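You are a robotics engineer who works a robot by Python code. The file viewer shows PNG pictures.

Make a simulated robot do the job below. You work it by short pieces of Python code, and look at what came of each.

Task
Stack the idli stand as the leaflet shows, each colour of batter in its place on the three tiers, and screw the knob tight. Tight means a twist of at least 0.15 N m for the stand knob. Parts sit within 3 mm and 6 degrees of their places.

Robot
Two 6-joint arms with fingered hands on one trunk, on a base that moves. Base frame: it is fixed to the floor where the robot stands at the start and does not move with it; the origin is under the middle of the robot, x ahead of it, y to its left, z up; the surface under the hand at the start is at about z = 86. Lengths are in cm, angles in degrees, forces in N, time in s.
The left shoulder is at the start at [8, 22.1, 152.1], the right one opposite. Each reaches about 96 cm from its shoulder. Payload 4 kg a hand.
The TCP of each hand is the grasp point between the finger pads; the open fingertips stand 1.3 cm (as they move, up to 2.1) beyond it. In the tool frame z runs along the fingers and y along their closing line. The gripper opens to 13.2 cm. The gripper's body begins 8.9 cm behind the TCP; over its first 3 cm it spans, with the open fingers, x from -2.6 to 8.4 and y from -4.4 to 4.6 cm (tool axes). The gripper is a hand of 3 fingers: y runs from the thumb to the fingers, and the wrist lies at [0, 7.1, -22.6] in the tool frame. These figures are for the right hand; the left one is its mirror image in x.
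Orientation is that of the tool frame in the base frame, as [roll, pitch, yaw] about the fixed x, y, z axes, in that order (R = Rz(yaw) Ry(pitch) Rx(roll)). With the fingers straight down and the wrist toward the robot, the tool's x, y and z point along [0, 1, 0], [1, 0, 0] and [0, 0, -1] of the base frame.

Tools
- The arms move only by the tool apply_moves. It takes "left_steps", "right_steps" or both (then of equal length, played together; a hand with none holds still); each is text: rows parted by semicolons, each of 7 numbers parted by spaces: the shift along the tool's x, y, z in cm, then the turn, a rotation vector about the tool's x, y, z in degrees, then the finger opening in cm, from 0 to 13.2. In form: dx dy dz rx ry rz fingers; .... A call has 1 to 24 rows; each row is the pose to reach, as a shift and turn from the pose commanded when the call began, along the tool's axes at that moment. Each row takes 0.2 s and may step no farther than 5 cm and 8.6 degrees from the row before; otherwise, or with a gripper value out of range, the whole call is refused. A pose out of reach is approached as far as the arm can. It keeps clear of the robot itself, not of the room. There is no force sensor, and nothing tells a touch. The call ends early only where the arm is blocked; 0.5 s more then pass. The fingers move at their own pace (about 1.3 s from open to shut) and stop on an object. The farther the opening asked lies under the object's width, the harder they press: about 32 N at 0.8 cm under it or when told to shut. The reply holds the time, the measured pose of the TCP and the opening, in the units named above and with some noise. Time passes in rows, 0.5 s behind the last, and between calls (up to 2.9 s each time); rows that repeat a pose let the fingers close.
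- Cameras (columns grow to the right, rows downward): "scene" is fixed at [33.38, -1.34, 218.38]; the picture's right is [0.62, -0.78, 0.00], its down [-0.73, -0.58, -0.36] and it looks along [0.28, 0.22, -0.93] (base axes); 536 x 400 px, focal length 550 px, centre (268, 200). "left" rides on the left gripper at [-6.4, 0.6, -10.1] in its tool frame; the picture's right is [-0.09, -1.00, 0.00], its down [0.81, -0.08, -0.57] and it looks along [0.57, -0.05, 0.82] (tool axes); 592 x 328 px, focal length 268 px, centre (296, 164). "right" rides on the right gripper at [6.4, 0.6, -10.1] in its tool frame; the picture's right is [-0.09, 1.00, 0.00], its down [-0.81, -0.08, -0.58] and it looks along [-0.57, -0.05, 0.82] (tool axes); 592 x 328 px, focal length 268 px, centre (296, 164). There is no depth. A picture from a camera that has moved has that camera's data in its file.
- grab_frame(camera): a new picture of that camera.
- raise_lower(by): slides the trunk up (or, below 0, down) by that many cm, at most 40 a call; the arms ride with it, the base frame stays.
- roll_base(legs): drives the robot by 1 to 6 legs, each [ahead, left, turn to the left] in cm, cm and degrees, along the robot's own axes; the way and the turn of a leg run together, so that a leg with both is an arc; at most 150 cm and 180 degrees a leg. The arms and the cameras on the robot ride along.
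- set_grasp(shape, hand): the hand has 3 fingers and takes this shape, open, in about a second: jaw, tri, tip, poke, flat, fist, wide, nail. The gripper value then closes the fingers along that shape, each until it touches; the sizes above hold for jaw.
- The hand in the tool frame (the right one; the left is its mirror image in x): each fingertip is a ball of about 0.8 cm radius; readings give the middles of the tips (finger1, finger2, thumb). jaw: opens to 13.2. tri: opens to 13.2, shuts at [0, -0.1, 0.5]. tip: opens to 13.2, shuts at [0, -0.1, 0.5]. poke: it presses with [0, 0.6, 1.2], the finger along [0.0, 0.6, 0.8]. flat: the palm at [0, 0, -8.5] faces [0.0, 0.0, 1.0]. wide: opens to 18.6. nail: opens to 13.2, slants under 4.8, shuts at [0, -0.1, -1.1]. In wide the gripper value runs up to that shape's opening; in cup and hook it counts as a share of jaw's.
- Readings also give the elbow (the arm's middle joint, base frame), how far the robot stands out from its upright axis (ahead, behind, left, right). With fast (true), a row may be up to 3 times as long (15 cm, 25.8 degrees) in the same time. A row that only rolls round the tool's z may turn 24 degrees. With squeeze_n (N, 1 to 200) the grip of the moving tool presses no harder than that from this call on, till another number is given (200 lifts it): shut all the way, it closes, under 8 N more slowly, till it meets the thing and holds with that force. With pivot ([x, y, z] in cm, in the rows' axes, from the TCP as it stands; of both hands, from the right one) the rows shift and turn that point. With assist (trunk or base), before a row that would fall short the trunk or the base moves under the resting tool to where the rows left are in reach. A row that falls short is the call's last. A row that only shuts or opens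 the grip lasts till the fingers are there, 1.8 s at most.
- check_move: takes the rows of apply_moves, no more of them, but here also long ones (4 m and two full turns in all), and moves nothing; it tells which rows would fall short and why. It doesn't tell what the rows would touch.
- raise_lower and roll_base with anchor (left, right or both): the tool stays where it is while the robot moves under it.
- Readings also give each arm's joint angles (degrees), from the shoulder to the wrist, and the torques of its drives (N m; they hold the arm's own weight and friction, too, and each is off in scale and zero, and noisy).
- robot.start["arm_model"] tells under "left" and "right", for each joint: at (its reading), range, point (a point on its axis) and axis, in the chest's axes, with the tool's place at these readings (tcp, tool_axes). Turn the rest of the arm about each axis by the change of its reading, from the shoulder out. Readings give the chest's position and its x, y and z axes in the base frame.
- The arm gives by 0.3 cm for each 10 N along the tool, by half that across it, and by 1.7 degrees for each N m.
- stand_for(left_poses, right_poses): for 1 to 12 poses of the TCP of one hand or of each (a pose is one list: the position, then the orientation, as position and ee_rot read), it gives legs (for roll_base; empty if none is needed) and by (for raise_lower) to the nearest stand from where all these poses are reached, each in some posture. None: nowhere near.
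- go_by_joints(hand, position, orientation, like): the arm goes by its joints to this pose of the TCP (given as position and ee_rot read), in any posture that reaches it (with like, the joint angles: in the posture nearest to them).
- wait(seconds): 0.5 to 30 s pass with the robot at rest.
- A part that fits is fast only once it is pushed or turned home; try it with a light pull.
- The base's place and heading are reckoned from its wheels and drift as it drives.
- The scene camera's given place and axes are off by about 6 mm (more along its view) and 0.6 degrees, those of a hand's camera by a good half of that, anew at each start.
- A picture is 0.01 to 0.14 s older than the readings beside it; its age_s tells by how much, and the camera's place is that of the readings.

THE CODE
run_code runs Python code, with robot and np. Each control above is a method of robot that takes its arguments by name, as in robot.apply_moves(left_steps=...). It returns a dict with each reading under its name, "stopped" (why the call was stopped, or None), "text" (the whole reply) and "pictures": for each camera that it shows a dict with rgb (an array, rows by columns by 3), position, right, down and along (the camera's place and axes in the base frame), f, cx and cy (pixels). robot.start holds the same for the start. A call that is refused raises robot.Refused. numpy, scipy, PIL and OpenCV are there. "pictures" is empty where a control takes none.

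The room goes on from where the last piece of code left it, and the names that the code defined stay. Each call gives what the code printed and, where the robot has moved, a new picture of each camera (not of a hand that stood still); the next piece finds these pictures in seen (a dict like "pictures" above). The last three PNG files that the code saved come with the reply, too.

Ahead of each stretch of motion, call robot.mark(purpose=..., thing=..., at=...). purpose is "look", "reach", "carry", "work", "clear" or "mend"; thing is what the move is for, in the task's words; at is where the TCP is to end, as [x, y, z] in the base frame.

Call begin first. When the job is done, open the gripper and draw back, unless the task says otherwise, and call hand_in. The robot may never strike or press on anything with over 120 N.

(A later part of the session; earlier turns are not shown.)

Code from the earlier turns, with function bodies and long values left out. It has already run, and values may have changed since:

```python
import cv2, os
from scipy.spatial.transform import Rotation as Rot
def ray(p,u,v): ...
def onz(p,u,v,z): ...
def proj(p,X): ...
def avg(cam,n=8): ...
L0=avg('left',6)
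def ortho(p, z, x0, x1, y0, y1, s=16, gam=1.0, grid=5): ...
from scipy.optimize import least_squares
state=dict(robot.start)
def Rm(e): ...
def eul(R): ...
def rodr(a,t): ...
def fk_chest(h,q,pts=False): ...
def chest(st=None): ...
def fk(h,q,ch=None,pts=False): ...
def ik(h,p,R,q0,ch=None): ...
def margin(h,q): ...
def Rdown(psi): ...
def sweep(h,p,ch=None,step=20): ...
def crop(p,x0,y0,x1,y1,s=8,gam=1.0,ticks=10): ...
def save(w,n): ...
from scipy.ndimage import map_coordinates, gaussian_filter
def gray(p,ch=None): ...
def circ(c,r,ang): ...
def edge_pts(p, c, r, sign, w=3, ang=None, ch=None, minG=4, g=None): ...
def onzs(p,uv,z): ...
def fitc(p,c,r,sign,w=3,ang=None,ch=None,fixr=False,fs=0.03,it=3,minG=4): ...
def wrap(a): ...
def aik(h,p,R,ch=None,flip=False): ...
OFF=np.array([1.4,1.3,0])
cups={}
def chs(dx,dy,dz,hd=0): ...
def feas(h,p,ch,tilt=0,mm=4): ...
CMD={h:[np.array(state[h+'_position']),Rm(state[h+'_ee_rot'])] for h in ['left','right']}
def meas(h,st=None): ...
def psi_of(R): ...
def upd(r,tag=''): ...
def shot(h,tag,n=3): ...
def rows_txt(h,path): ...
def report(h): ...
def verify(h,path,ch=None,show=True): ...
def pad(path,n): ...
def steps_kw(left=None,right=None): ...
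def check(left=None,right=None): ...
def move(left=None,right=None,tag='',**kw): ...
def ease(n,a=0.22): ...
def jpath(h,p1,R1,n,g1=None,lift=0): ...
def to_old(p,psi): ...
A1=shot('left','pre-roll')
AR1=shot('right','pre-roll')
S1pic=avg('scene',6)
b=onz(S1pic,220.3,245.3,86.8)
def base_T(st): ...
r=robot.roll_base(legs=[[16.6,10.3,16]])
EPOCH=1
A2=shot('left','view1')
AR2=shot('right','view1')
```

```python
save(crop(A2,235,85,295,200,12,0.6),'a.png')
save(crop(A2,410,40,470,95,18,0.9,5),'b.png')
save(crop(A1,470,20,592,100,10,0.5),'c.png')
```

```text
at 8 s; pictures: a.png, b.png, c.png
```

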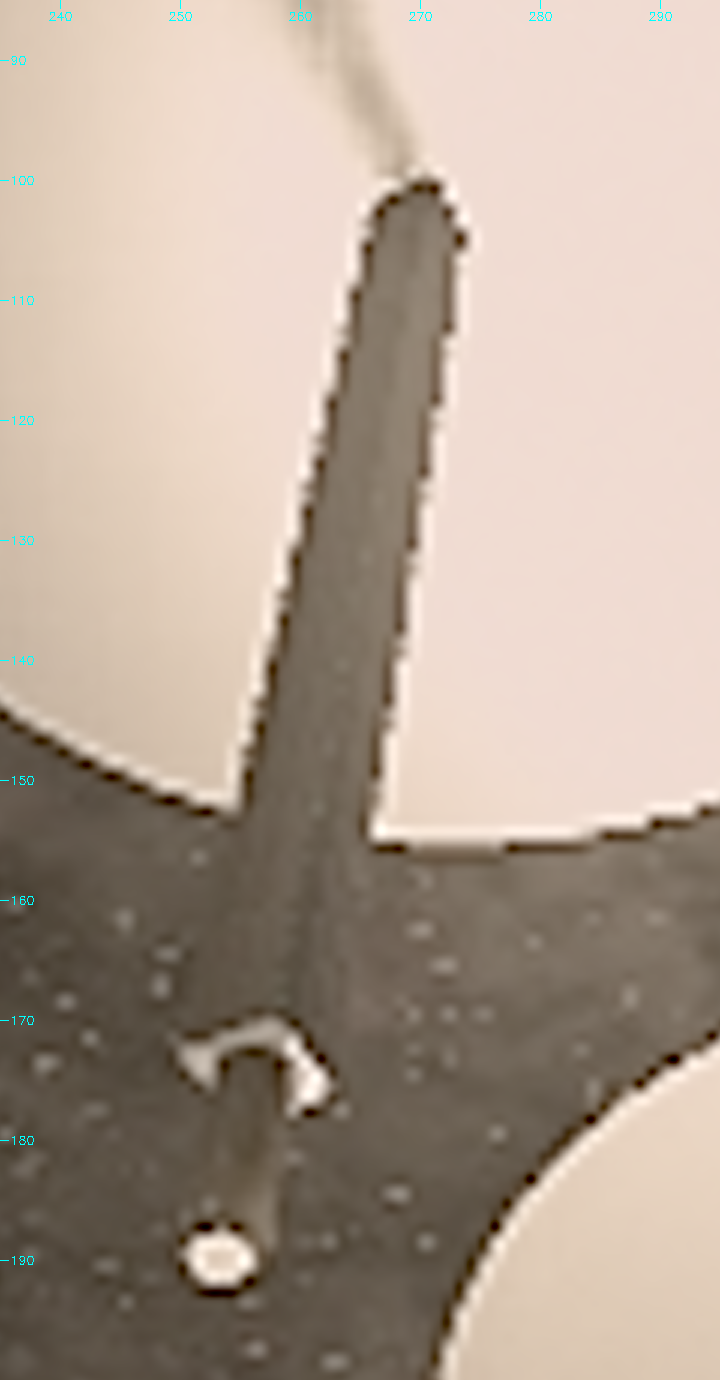

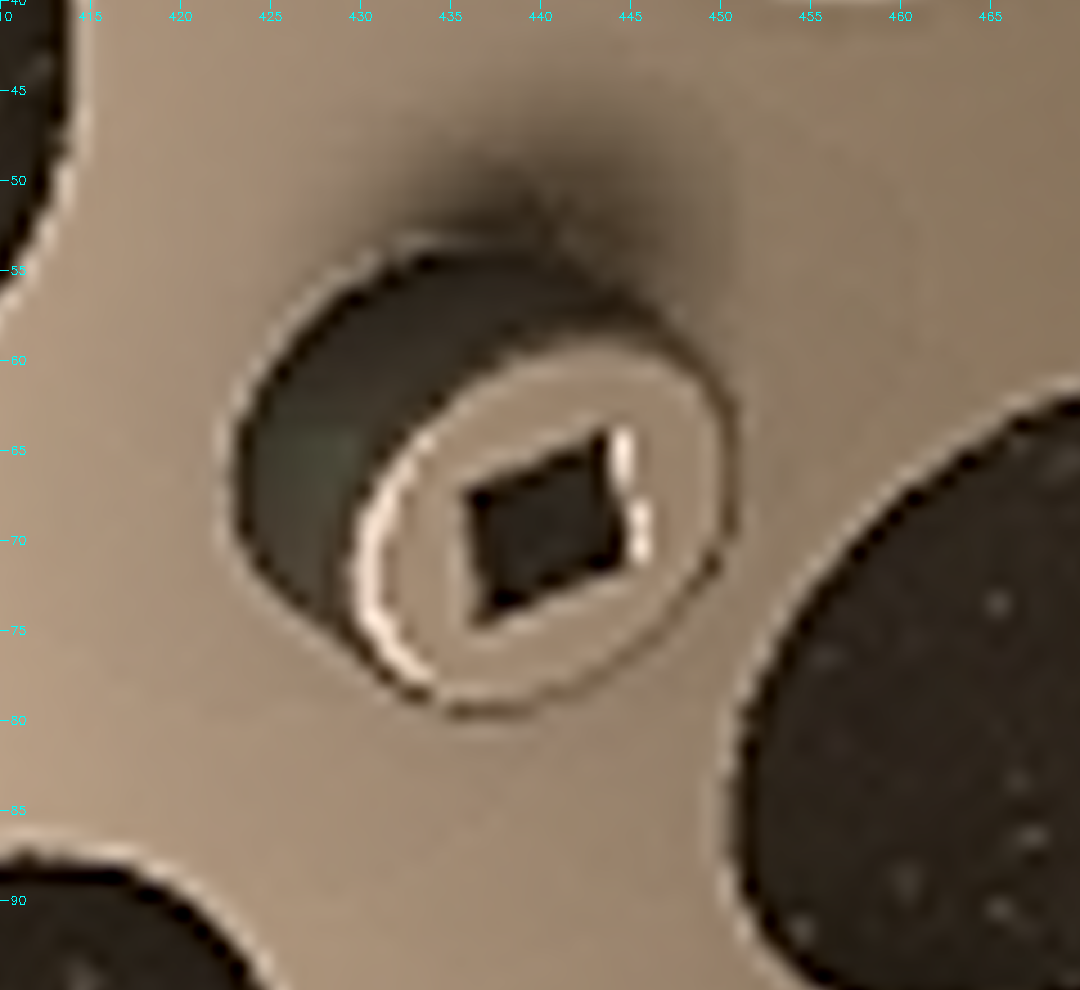

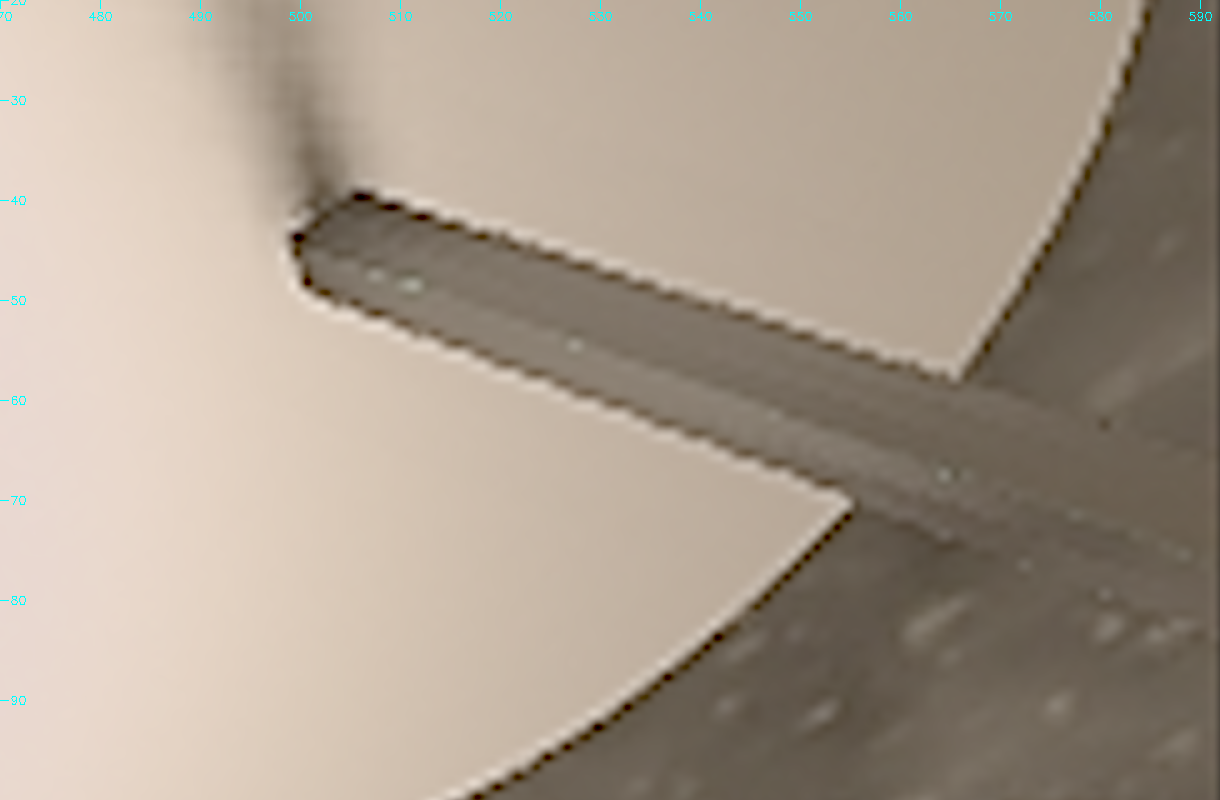

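```python
PAR={}; PRI={}
def setp(k,v,pri=None):
    PAR[k]=np.atleast_1d(np.array(v,float)).copy()
    if pri is not None: PRI[k]=(PAR[k].copy(),np.broadcast_to(np.array(pri,float),PAR[k].shape).copy())
for h in ['left','right']: setp('he_'+h,np.zeros(6),[.3,.3,.3,.3,.3,.3])
setp('he_scene',np.zeros(6),[.6,.6,1.5,.6,.6,.6]); setp('ep0',np.zeros(3),[1,1,1])
setp('zp',86.3,3); setp('Rp',8.5,1); setp('rh',2.17,1); setp('pitch',5.18,1); setp('zb',86.8,3); setp('Rb',7.7,1); setp('zc',88.8,3); setp('rc',2.7,1)
setp('base',[57.8,33.5],5)
setp('PL1',[60.8,52.9,48],[5,5,30]); setp('PL2',[79,51.8,-20],[5,5,30]); setp('PL3',[77.8,34.04,-1.9],[5,5,30])
for k,c in cups.items(): setp(k,c[:2],5)
S1pic.update(hand='scene',tag='scene1',epoch=0)
def cam(p,par=None):
    par=par or PAR
    R=np.array([p['right'],p['down'],p['along']]).T
    if '_R' not in p: U,_,Vt=np.linalg.svd(R); p['_R']=U@Vt
    R=p['_R']; t=np.array(p['position'],float); he=par['he_'+p['hand']]
    t=t+R@he[:3]; R=R@Rot.from_rotvec(np.radians(he[3:])).as_matrix()
    k='d_'+p['hand']+p['tag']
    if k in par:
        d=par[k]; D=Rot.from_rotvec(np.radians(d[3:])).as_matrix(); o=p['tcp'][0]; t=o+D@(t-o)+d[:3]; R=D@R
    if p['epoch']!=EPOCH:
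        e=par['ep%d'%p['epoch']]; D=rodr([0,0,1],np.radians(e[2])); t=D@t+[e[0],e[1],0]; R=D@R
    return dict(position=t,right=R[:,0],down=R[:,1],along=R[:,2],f=p['f'],cx=p['cx'],cy=p['cy'],rgb=p['rgb'])
def feat(name,par):
    # returns centre, radius
    k=name[0]
    if k=='plate': v=par[name[1]]; return np.array([v[0],v[1],par['zp'][0]]),par['Rp'][0]
    if k=='hole':
        v=par[name[1]]; a=np.radians(v[2]+90*name[2]); q=par['pitch'][0]
        return np.array([v[0]+q*np.cos(a),v[1]+q*np.sin(a),par['zp'][0]]),par['rh'][0]
    if k=='base': return np.r_[par['base'],par['zb']],par['Rb'][0]
    if k=='cup': return np.r_[par[name[1]],par['zc']],par['rc'][0]
    if k=='circ': return np.r_[par[name[1]][:2],par[name[2]]],par[name[3]][0]
OBS={}
def far_ang(c,ctr,half=80,near=False):
    a0=np.arctan2(ctr[1]-c['position'][1],ctr[0]-c['position'][0])+(np.pi if near else 0)
    return a0+np.radians(np.linspace(-half,half,max(12,int(half/2))))
def observe(p,name,w=2.5,mask=None,minG=6):
    c=cam(p); ctr,r=feat(name,PAR)
    if (ctr-c['position'])@c['along']<3: return 0
    if '_g' not in p: p['_g']=gaussian_filter(gray(p),0.5)
    sign=-1 if name[0]=='hole' else 1
    ang=None
    uv=edge_pts(c,ctr,r,sign,w,ang,None,minG,p['_g'])
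    m=p.get('mask')
    if m is not None and len(uv): uv=uv[~m[uv[:,1].astype(int),uv[:,0].astype(int)]]
    key=(p['hand']+p['tag'],name)
    if len(uv)>=10: OBS[key]=(p,name,uv)
    else: OBS.pop(key,None)
    return len(uv)
PTS={}
def ptfun(name,par):
    if name[0]=='axis': return np.r_[par[name[1]][:2],par[name[2]]]
def res_obs(p,name,uv,par,cc):
    c=cc[id(p)]; ctr,r=feat(name,par); X=onzs(c,uv,ctr[2]); d=X[:,:2]-ctr[:2]; n=np.linalg.norm(d,axis=1)
    Y=X.copy(); Y[:,:2]=ctr[:2]+d*(r/n)[:,None]; T=Y.copy(); T[:,0]-=d[:,1]/n*0.01; T[:,1]+=d[:,0]/n*0.01
    a=proj(c,Y); t=proj(c,T)-a; t/=np.linalg.norm(t,axis=1)[:,None]
    e=np.abs((uv-a)[:,0]*t[:,1]-(uv-a)[:,1]*t[:,0])*np.sign(n-r)
    b=par.get('bias_'+p['hand']); 
    if b is not None: e=e-b[0]*(-1 if name[0]=='hole' else 1)
    return e
def solve(keys=None,pics=None,fs=0.35,show=True):
    keys=list(keys or PAR); sz=[len(PAR[k]) for k in keys]; x0=np.concatenate([PAR[k] for k in keys])
    ob=[o for o in OBS.values() if pics is None or any(o[0] is q for q in pics)]
    pt=[o for o in PTS.values() if pics is None or any(o[0] is q for q in pics)]
    allp={id(o[0]):o[0] for o in ob+pt}
    def unpack(x):
        par=dict(PAR); i=0
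        for k,n in zip(keys,sz): par[k]=x[i:i+n]; i+=n
        return par
    def f(x):
        par=unpack(x); cc={i:cam(p,par) for i,p in allp.items()}; out=[]
        for p,name,uv in ob:
            e=res_obs(p,name,uv,par,cc); e=np.sign(e)*fs*np.sqrt(np.log1p((e/fs)**2))
            out.append(e/(0.6 if p['hand']!='scene' else 0.9))
        for p,name,uv,sg in pt: out.append((proj(cc[id(p)],ptfun(name,par))-uv)/sg)
        for k in keys:
            if k in PRI: out.append((par[k]-PRI[k][0])/PRI[k][1])
        return np.concatenate(out)
    s=least_squares(f,x0,method='lm',max_nfev=12*len(x0)+12,ftol=1e-5)
    PAR.update({k:v.copy() for k,v in unpack(s.x).items()})
    cov=np.linalg.pinv(s.jac.T@s.jac); sd=np.sqrt(np.diag(cov)); i=0
    for k,n in zip(keys,sz):
        if show is True or (show and k in show): print(k,np.round(PAR[k],3).tolist(),'+-',np.round(sd[i:i+n],2).tolist())
        i+=n
    cc={i:cam(p) for i,p in allp.items()}
    for i,p in allp.items():
        es=[res_obs(o[0],o[1],o[2],PAR,cc) for o in ob if o[0] is p]
        if es and show: e=np.concatenate(es); print('  pic',p['hand'],p['tag'],len(e),'med %.2f in %.2f'%(np.median(np.abs(e)),np.mean(np.abs(e)<0.6)))
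def addpic(p,sig=(.08,.08,.08,.15,.15,.15)):
    setp('d_'+p['hand']+p['tag'],np.zeros(6),sig)
def draw(p,names,box=None,s=2.5,gam=0.7,pts=True):
    c=cam(p); H_,W_=p['rgb'].shape[:2]; box=box or (0,0,W_,H_); w=crop(p,*box,s,gam,50 if s<4 else 10)
    for n in names:
        ctr,r=feat(n,PAR)
        if (ctr-c['position'])@c['along']<3: continue
        uv=(proj(c,circ(ctr,r,np.radians(np.arange(0,360,8))))-box[:2])*s
        for u,v in uv:
            if abs(u)<1e4 and abs(v)<1e4: cv2.circle(w,(int(u),int(v)),1,(0,255,255),-1)
    return w
def plate_names(k): return [('plate',k)]+[('hole',k,i) for i in range(4)]
NAMES=[('base',)]+sum([plate_names(k) for k in ['PL1','PL2','PL3']],[])+[('cup',k) for k in cups]
# finger masks for the open hand
def polymask(polys,shape=(328,592)):
    m=np.zeros(shape,np.uint8)
    for q in polys: cv2.fillPoly(m,[np.array(q,np.int32)],1)
    return cv2.dilate(m,np.ones((7,7),np.uint8))>0
ML=polymask([[(40,328),(45,195),(35,170),(70,142),(78,110),(110,90),(135,84),(153,100),(148,130),(163,140),(162,160),(153,200),(182,328)],[(405,328),(433,240),(429,150),(445,135),(470,137),(490,190),(530,225),(524,328)]])
MR=polymask([[(44,328),(48,275),(40,250),(75,215),(105,152),(135,144),(155,160),(147,250),(162,328)],[(422,328),(442,230),(430,155),(450,140),(440,105),(465,94),(517,120),(535,165),(567,190),(563,328)]])
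for p in (L0,A1,A2): p['mask']=ML; addpic(p)
AR2['mask']=MR; addpic(AR2)
PAR['he_scene'][:3]=np.array([S1pic['right'],S1pic['down'],S1pic['along']])@OFF
for h in ['left','right','scene']: setp('bias_'+h,0,0.3)
for i,p in enumerate([A2,A1,S1pic]): save(draw(p,NAMES),'abc'[i]+'.png')
```

```text
at 8 s; pictures: a.png, b.png, c.png
```

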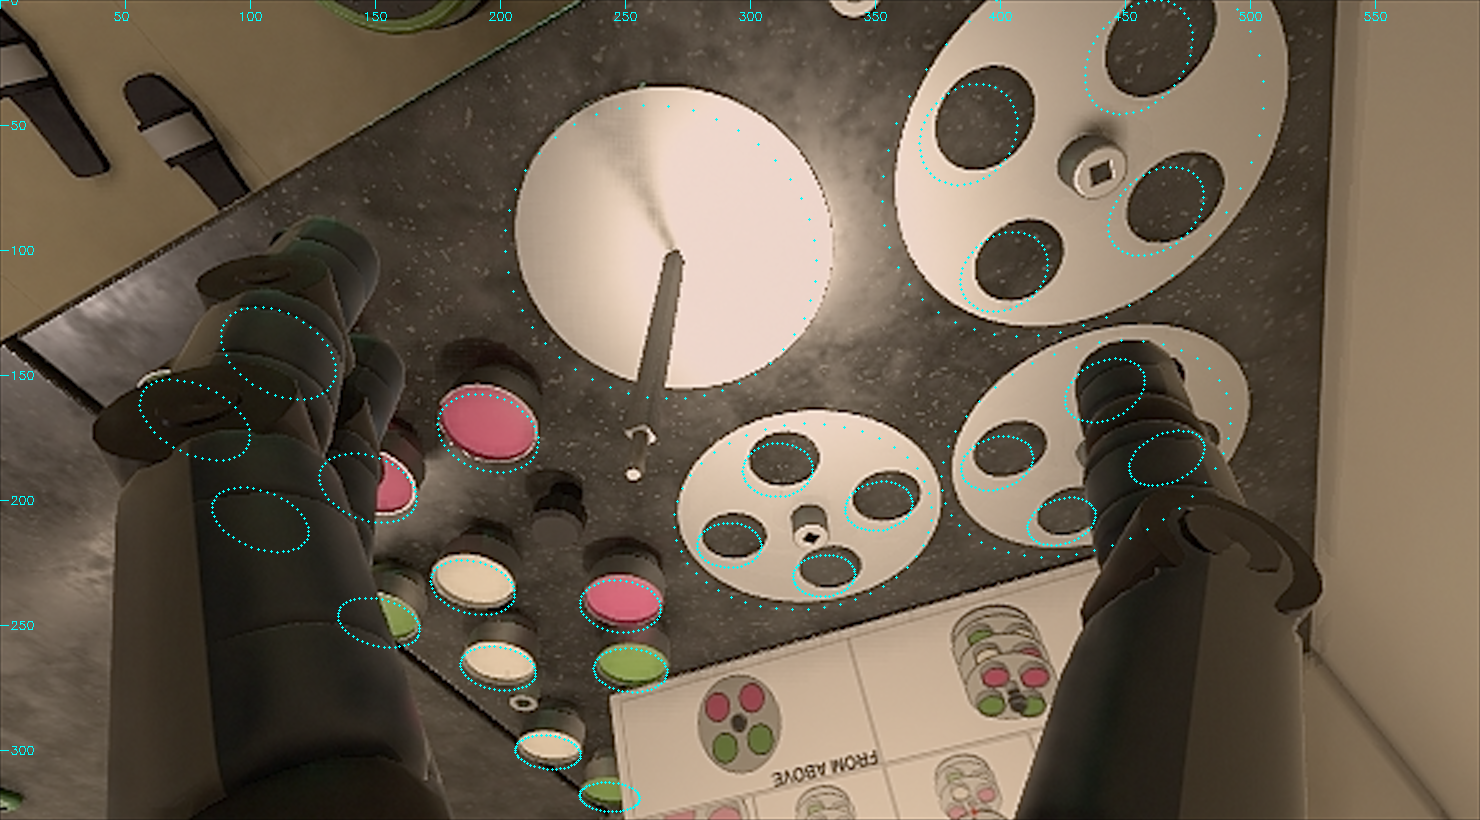

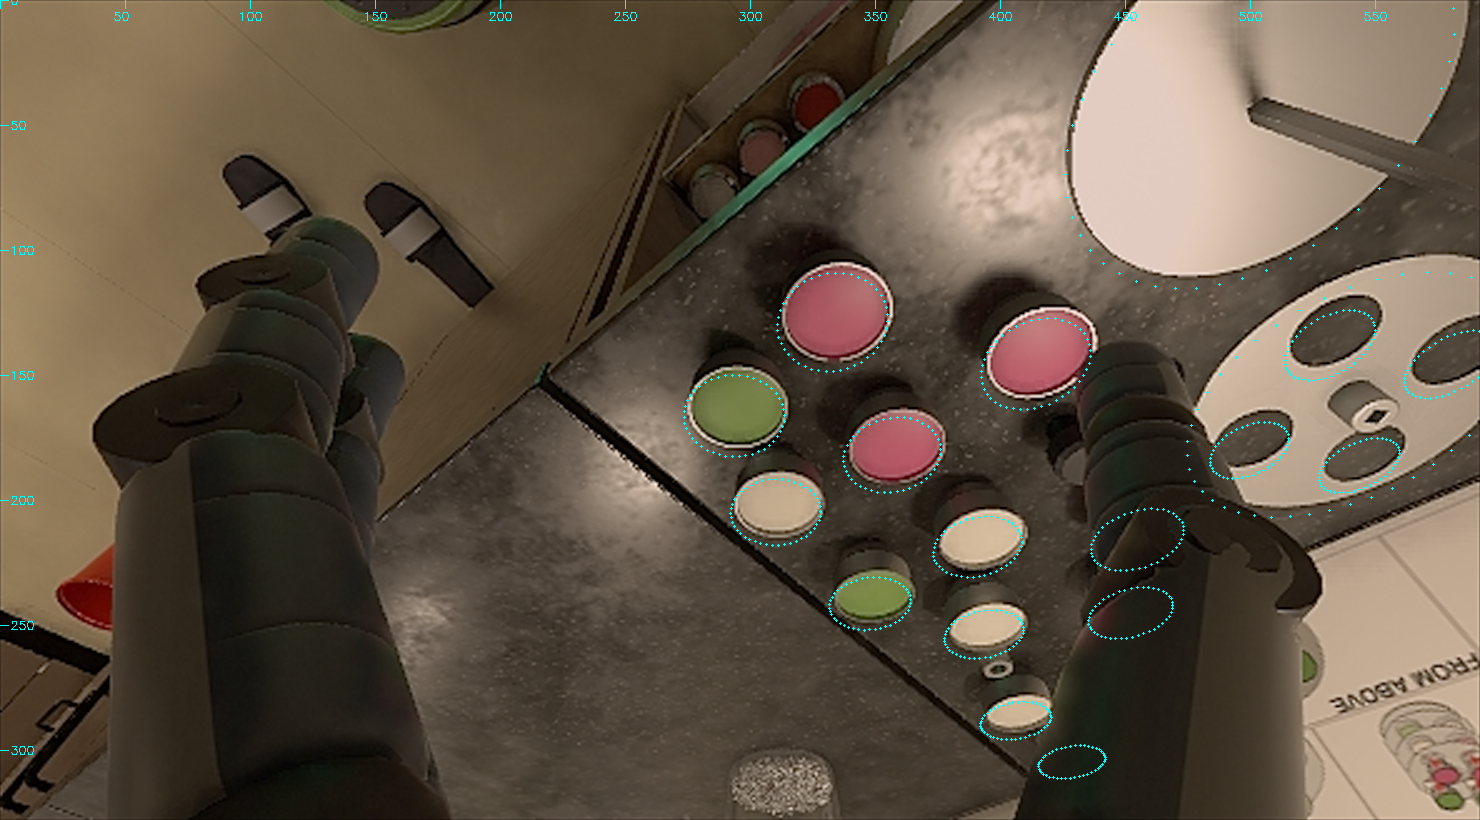

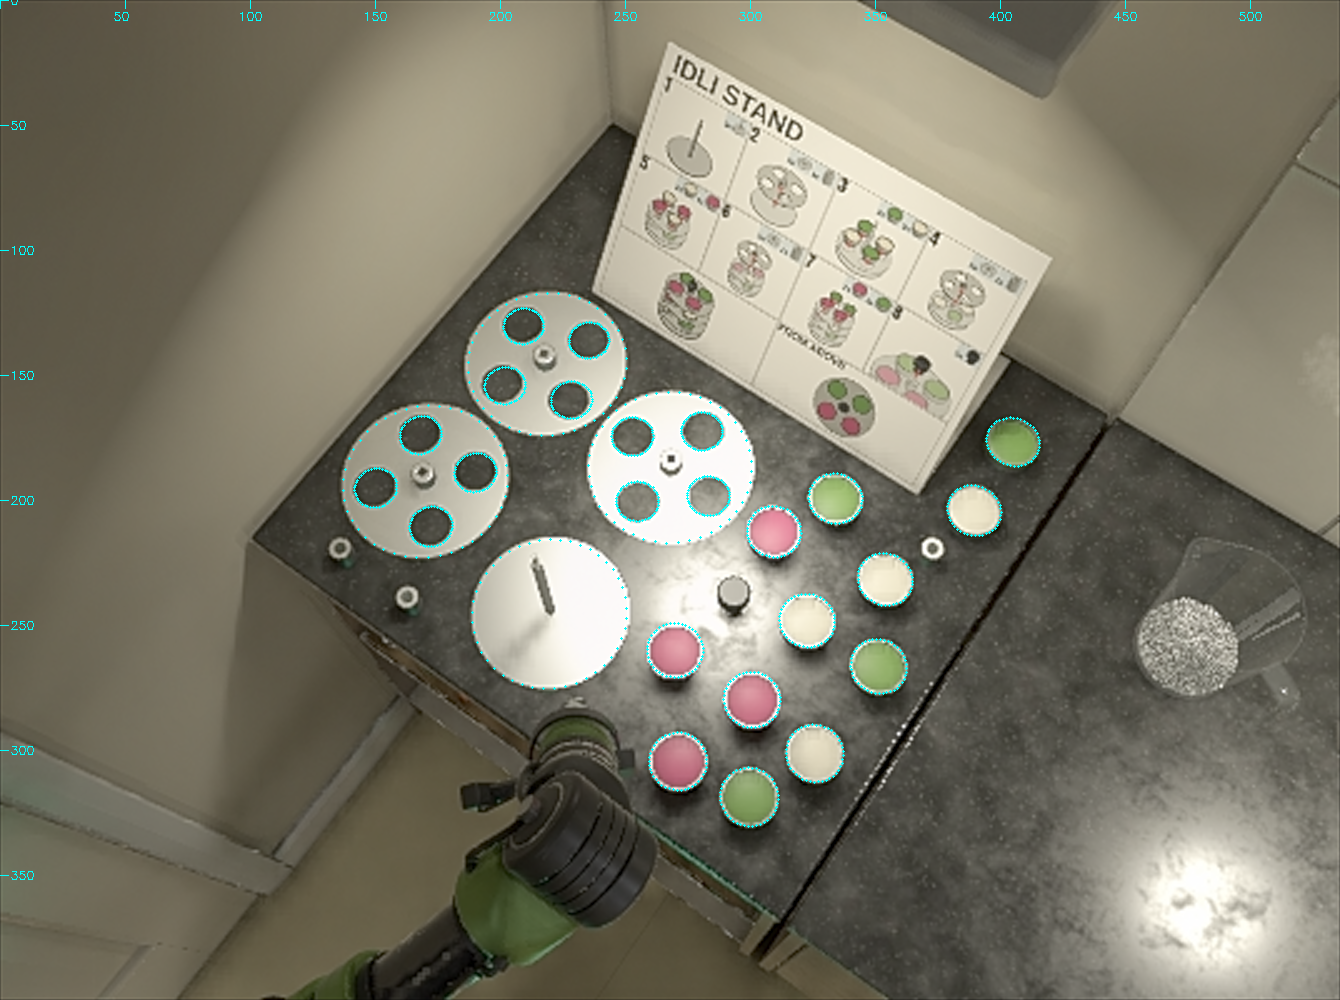

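```python
import time
VIS={id(S1pic):NAMES,
 id(L0):plate_names('PL3')+plate_names('PL2')+[('plate','PL1'),('base',),('cup','P1'),('cup','G2'),('cup','P2')],
 id(A1):plate_names('PL3')+[('base',)]+[('cup',k) for k in ['P2','P3','P4','G4','W4','W3','G3']],
 id(A2):plate_names('PL3')+plate_names('PL1')+plate_names('PL2')+[('base',)]+[('cup',k) for k in ['P2','P1','W3']],
 id(AR2):[('cup',k) for k in ['W2','W3','G3','W4','G4','P4','P1']]}
t0=time.time()
for w,fs in [(8,3),(4,1),(2,.35)]:
    for p in (S1pic,L0,A1,A2,AR2):
        for n in VIS[id(p)]: observe(p,n,min(w,2) if p is S1pic else w)
    solve(fs=fs,show=(w==2))
    print(time.time()-t0)
for i,p in enumerate([A2,L0,AR2]): save(draw(p,NAMES),'abc'[i]+'.png')
```

```text
18.428079843521118
55.6317343711853
he_left [-0.078, 0.142, -0.319, -0.361, -0.037, 0.15] +- [0.09, 0.13, 0.19, 0.09, 0.12, 0.15]
he_right [0.028, -0.238, 0.311, 0.04, 0.076, -0.273] +- [0.22, 0.22, 0.2, 0.16, 0.17, 0.19]
he_scene [0.057, -0.687, 0.025, 0.568, -0.26, 0.188] +- [0.29, 0.29, 0.46, 0.12, 0.12, 0.18]
ep0 [-0.285, 0.151, -0.204] +- [0.14, 0.21, 0.17]
zp [86.309] +- [0.25]
Rp [8.692] +- [0.04]
rh [2.226] +- [0.01]
pitch [5.293] +- [0.02]
zb [86.493] +- [0.25]
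Rb [7.916] +- [0.03]
zc [89.373] +- [0.24]
rc [2.66] +- [0.01]
base [57.752, 34.098] +- [0.11, 0.11]
PL1 [60.746, 53.75, 47.849] +- [0.12, 0.12, 0.19]
PL2 [79.001, 52.661, -22.134] +- [0.14, 0.13, 0.2]
PL3 [77.701, 34.401, -2.182] +- [0.13, 0.12, 0.18]
G1 [100.497, 7.541] +- [0.23, 0.21]
W1 [91.767, 6.514] +- [0.2, 0.2]
G2 [84.147, 18.247] +- [0.16, 0.16]
P1 [77.441, 21.092] +- [0.14, 0.14]
W2 [80.178, 9.375] +- [0.16, 0.17]
W3 [71.994, 12.969] +- [0.14, 0.15]
G3 [72.538, 4.852] +- [0.16, 0.18]
P2 [61.535, 21.279] +- [0.12, 0.13]
P3 [62.353, 12.508] +- [0.14, 0.15]
W4 [61.871, 4.749] +- [0.15, 0.17]
P4 [53.344, 14.428] +- [0.14, 0.15]
G4 [54.807, 7.169] +- [0.15, 0.17]
d_leftstart [-0.008, -0.005, 0.025, -0.055, -0.079, 0.026] +- [0.08, 0.08, 0.06, 0.1, 0.1, 0.11]
d_leftpre-roll [-0.003, -0.0, 0.012, 0.018, -0.12, -0.03] +- [0.08, 0.08, 0.06, 0.09, 0.09, 0.11]
d_leftview1 [0.003, -0.0, -0.013, -0.011, -0.042, -0.052] +- [0.08, 0.08, 0.05, 0.09, 0.09, 0.13]
d_rightview1 [0.001, -0.002, -0.028, 0.024, -0.004, 0.066] +- [0.08, 0.08, 0.08, 0.14, 0.14, 0.14]
bias_left [0.049] +- [0.04]
bias_right [0.223] +- [0.06]
bias_scene [0.219] +- [0.03]
  pic scene scene1 2507 med 0.14 in 0.98
  pic left start 1166 med 0.11 in 0.98
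  pic left pre-roll 968 med 0.14 in 0.92
  pic left view1 1396 med 0.12 in 0.95
  pic right view1 510 med 0.18 in 0.82
70.08679556846619
at 8 s; pictures: a.png, b.png, c.png
```

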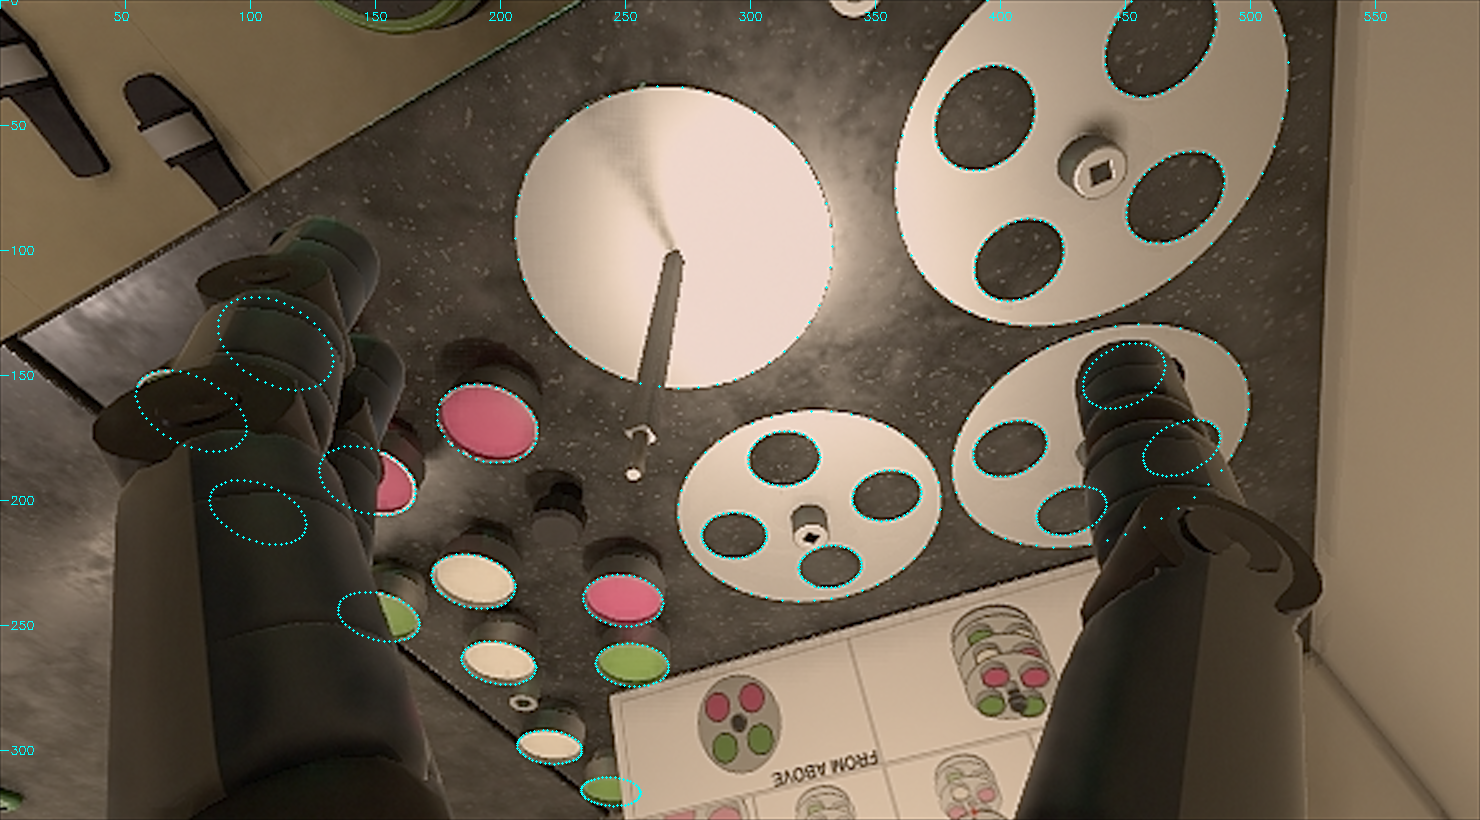

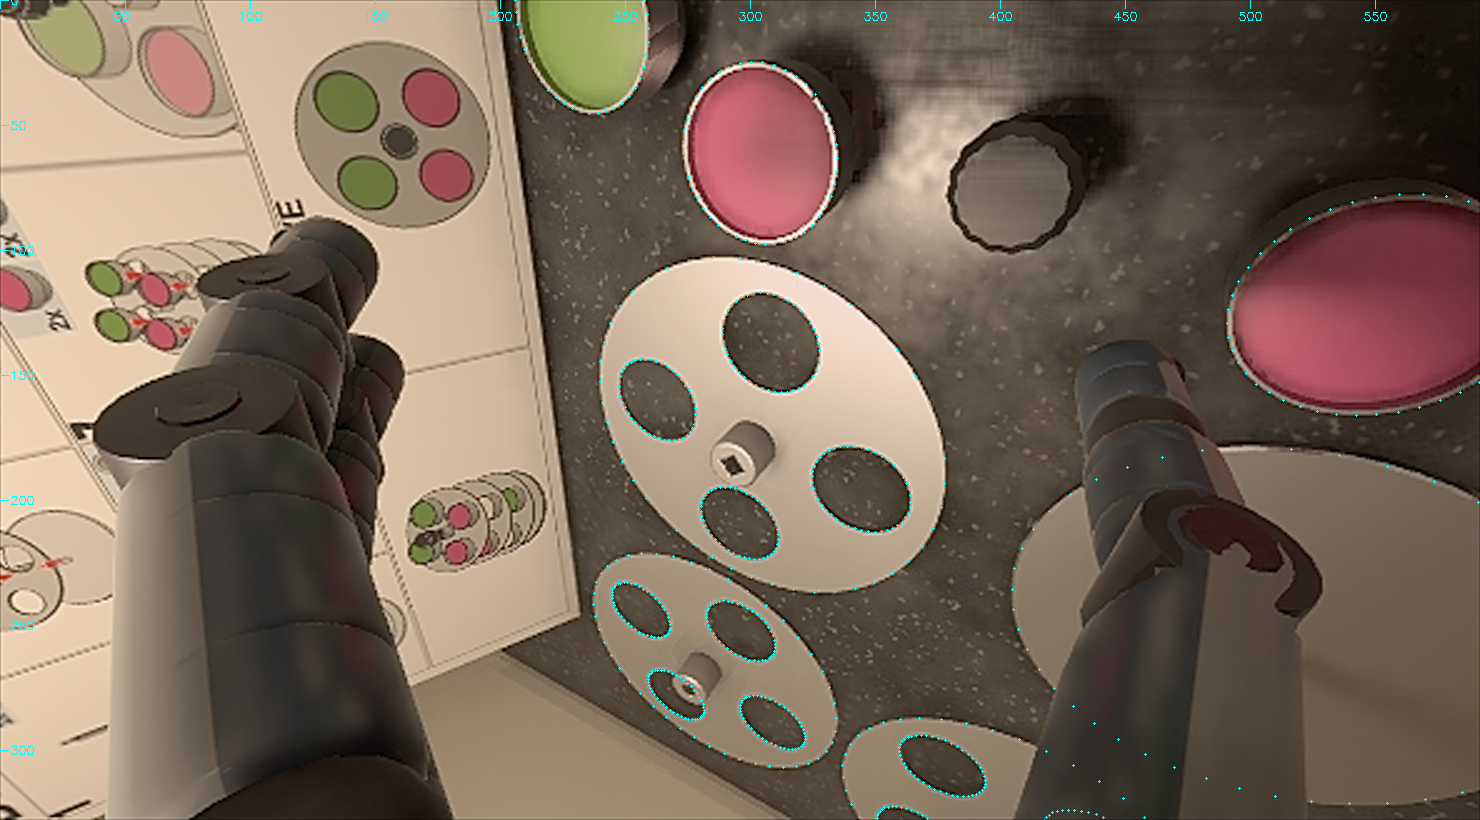

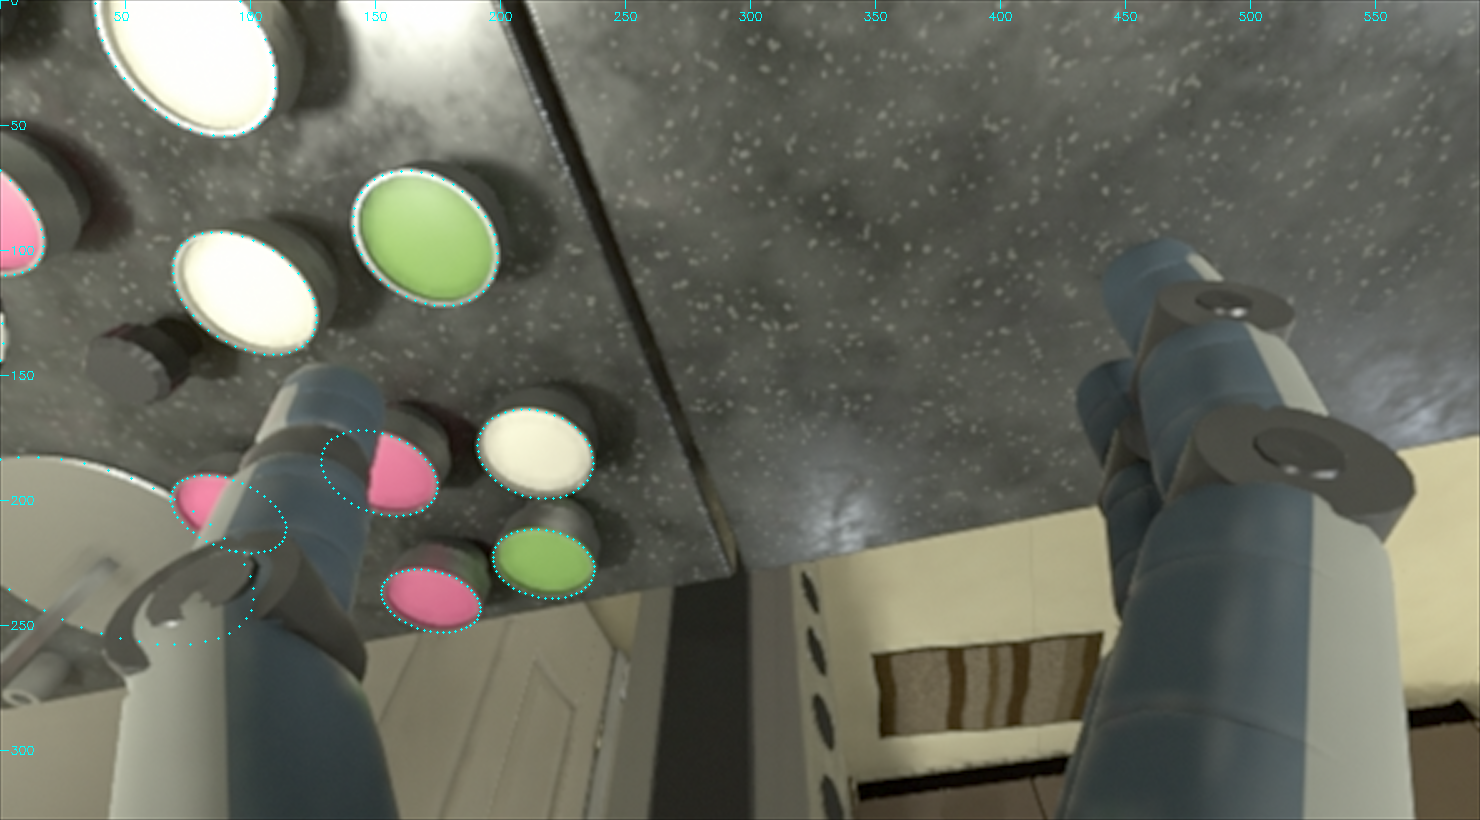

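```python
def zon_axis(p,uv,xy):
    c=cam(p); d=ray(c,*uv); o=c['position']; t=((np.array(xy[:2])-o[:2])@d[:2])/(d[:2]@d[:2]); X=o+t*d
    return X[2],X[:2]-xy[:2]
def tri(obs):
    A=np.zeros((3,3)); b=np.zeros(3)
    for p,uv in obs:
        c=cam(p); d=ray(c,*uv); M=np.eye(3)-np.outer(d,d); A+=M; b+=M@c['position']
    X=np.linalg.solve(A,b); return X,[proj(cam(p),X)-uv for p,uv in obs]
B=PAR['base']
print('stud top',zon_axis(A2,(253.3,189.8),B))
print('sq top',zon_axis(A2,(256.1,174.1),B))
z=zon_axis(A2,(256.1,174.1),B)[0]
for uv in [(249.7,172.7),(258.3,169.8),(262.6,175.8)]:
    d=onz(cam(A2),*uv,z)[:2]-B; print('corner',d,np.linalg.norm(d),np.degrees(np.arctan2(d[1],d[0])))
for uv in [(506.0,38.8),(498.8,43.3),(500.3,49.0)]:
    d=onz(cam(A1),*uv,PAR['zb'][0])[:2]-B; print('foot corner',d,np.linalg.norm(d),np.degrees(np.arctan2(d[1],d[0])))
print('stud r',np.linalg.norm(onz(cam(A2),250.3,189.8,104)-onz(cam(A2),256.3,189.8,104)))
print('hub PL1',zon_axis(A2,(440.3,69.2),PAR['PL1']),'PL3',zon_axis(A2,(324.3,215),PAR['PL3']),zon_axis(L0,(293,186.3),PAR['PL3']),'PL2',zon_axis(L0,(275.3,275.7),PAR['PL2']))
zh=zon_axis(A2,(440.3,69.2),PAR['PL1'])[0]
for uv in [(435.6,67.3),(444.2,63.2),(445.2,71.2),(436.5,75)]:
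    d=onz(cam(A2),*uv,zh)[:2]-PAR['PL1'][:2]; print('hub corner',d,np.linalg.norm(d),np.degrees(np.arctan2(d[1],d[0])))
for uv in [(423,66),(436,54)]: print('hub r',np.linalg.norm(onz(cam(A2),*uv,86.3)[:2]-PAR['PL1'][:2]))
print('S3',tri([(S1pic,(373,219.3)),(A2,(209.5,281.3)),(A1,(399,267.5))]))
print('knob',tri([(S1pic,(293.7,236.5)),(L0,(404.3,76.2)),(AR2,(48,148))]))
for k,uv in {'S1':(163,238.8),'S2':(136,219.2)}.items(): print(k,onz(cam(S1pic),*uv,89.5))
save(crop(A2,185,185,275,305,10,0.55),'a.png')
save(crop(A2,310,0,370,40,14,0.7),'b.png')
save(crop(AR2,0,100,250,300,6,0.7),'c.png')
```

```text
stud top (np.float64(103.09236010467761), array([-0.01, -0.02]))
sq top (np.float64(101.14692122710721), array([-0.02, -0.03]))
corner [-0.35 -0.45] 0.5671813881433581 -128.09992174143076
corner [-0.35  0.34] 0.4821016435160222 135.84217594310553
corner [0.34 0.38] 0.5112276770476296 48.36372213429861
foot corner [-0.36  0.42] 0.5501182715935442 130.8705392193351
foot corner [-0.36 -0.33] 0.4877628037218342 -137.46403075950175
foot corner [ 0.37 -0.36] 0.5155376713486495 -43.809404263078946
stud r 0.42879651333852437
hub PL1 (np.float64(88.20386733898302), array([ 0., -0.])) PL3 (np.float64(88.17428761318591), array([-0.01, -0.03])) (np.float64(88.22220085008746), array([-0.01,  0.  ])) PL2 (np.float64(88.21103415291782), array([ 0.07, -0.02]))
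hub corner [-0.41 -0.46] 0.6217336476058093 -131.59694624254666
hub corner [-0.51  0.45] 0.6825848779950452 138.3697475381281
hub corner [0.44 0.49] 0.6543353724309482 47.88559678214901
hub corner [ 0.51 -0.46] 0.6817050177954473 -41.95302661596972
hub r 1.1511862075025687
hub r 1.1578034529000605
S3 (array([85.96,  7.56, 88.81]), [array([0.07, 0.09]), array([-0.02, -0.2 ]), array([0.26, 0.18])])
knob (array([70.01, 20.43, 89.31]), [array([ 0.01, -0.08]), array([-1.38,  0.39]), array([1.15, 0.52])])
S1 [49.64 45.37 89.5 ]
S2 [49.29 54.14 89.5 ]
at 8 s; pictures: a.png, b.png, c.png
```

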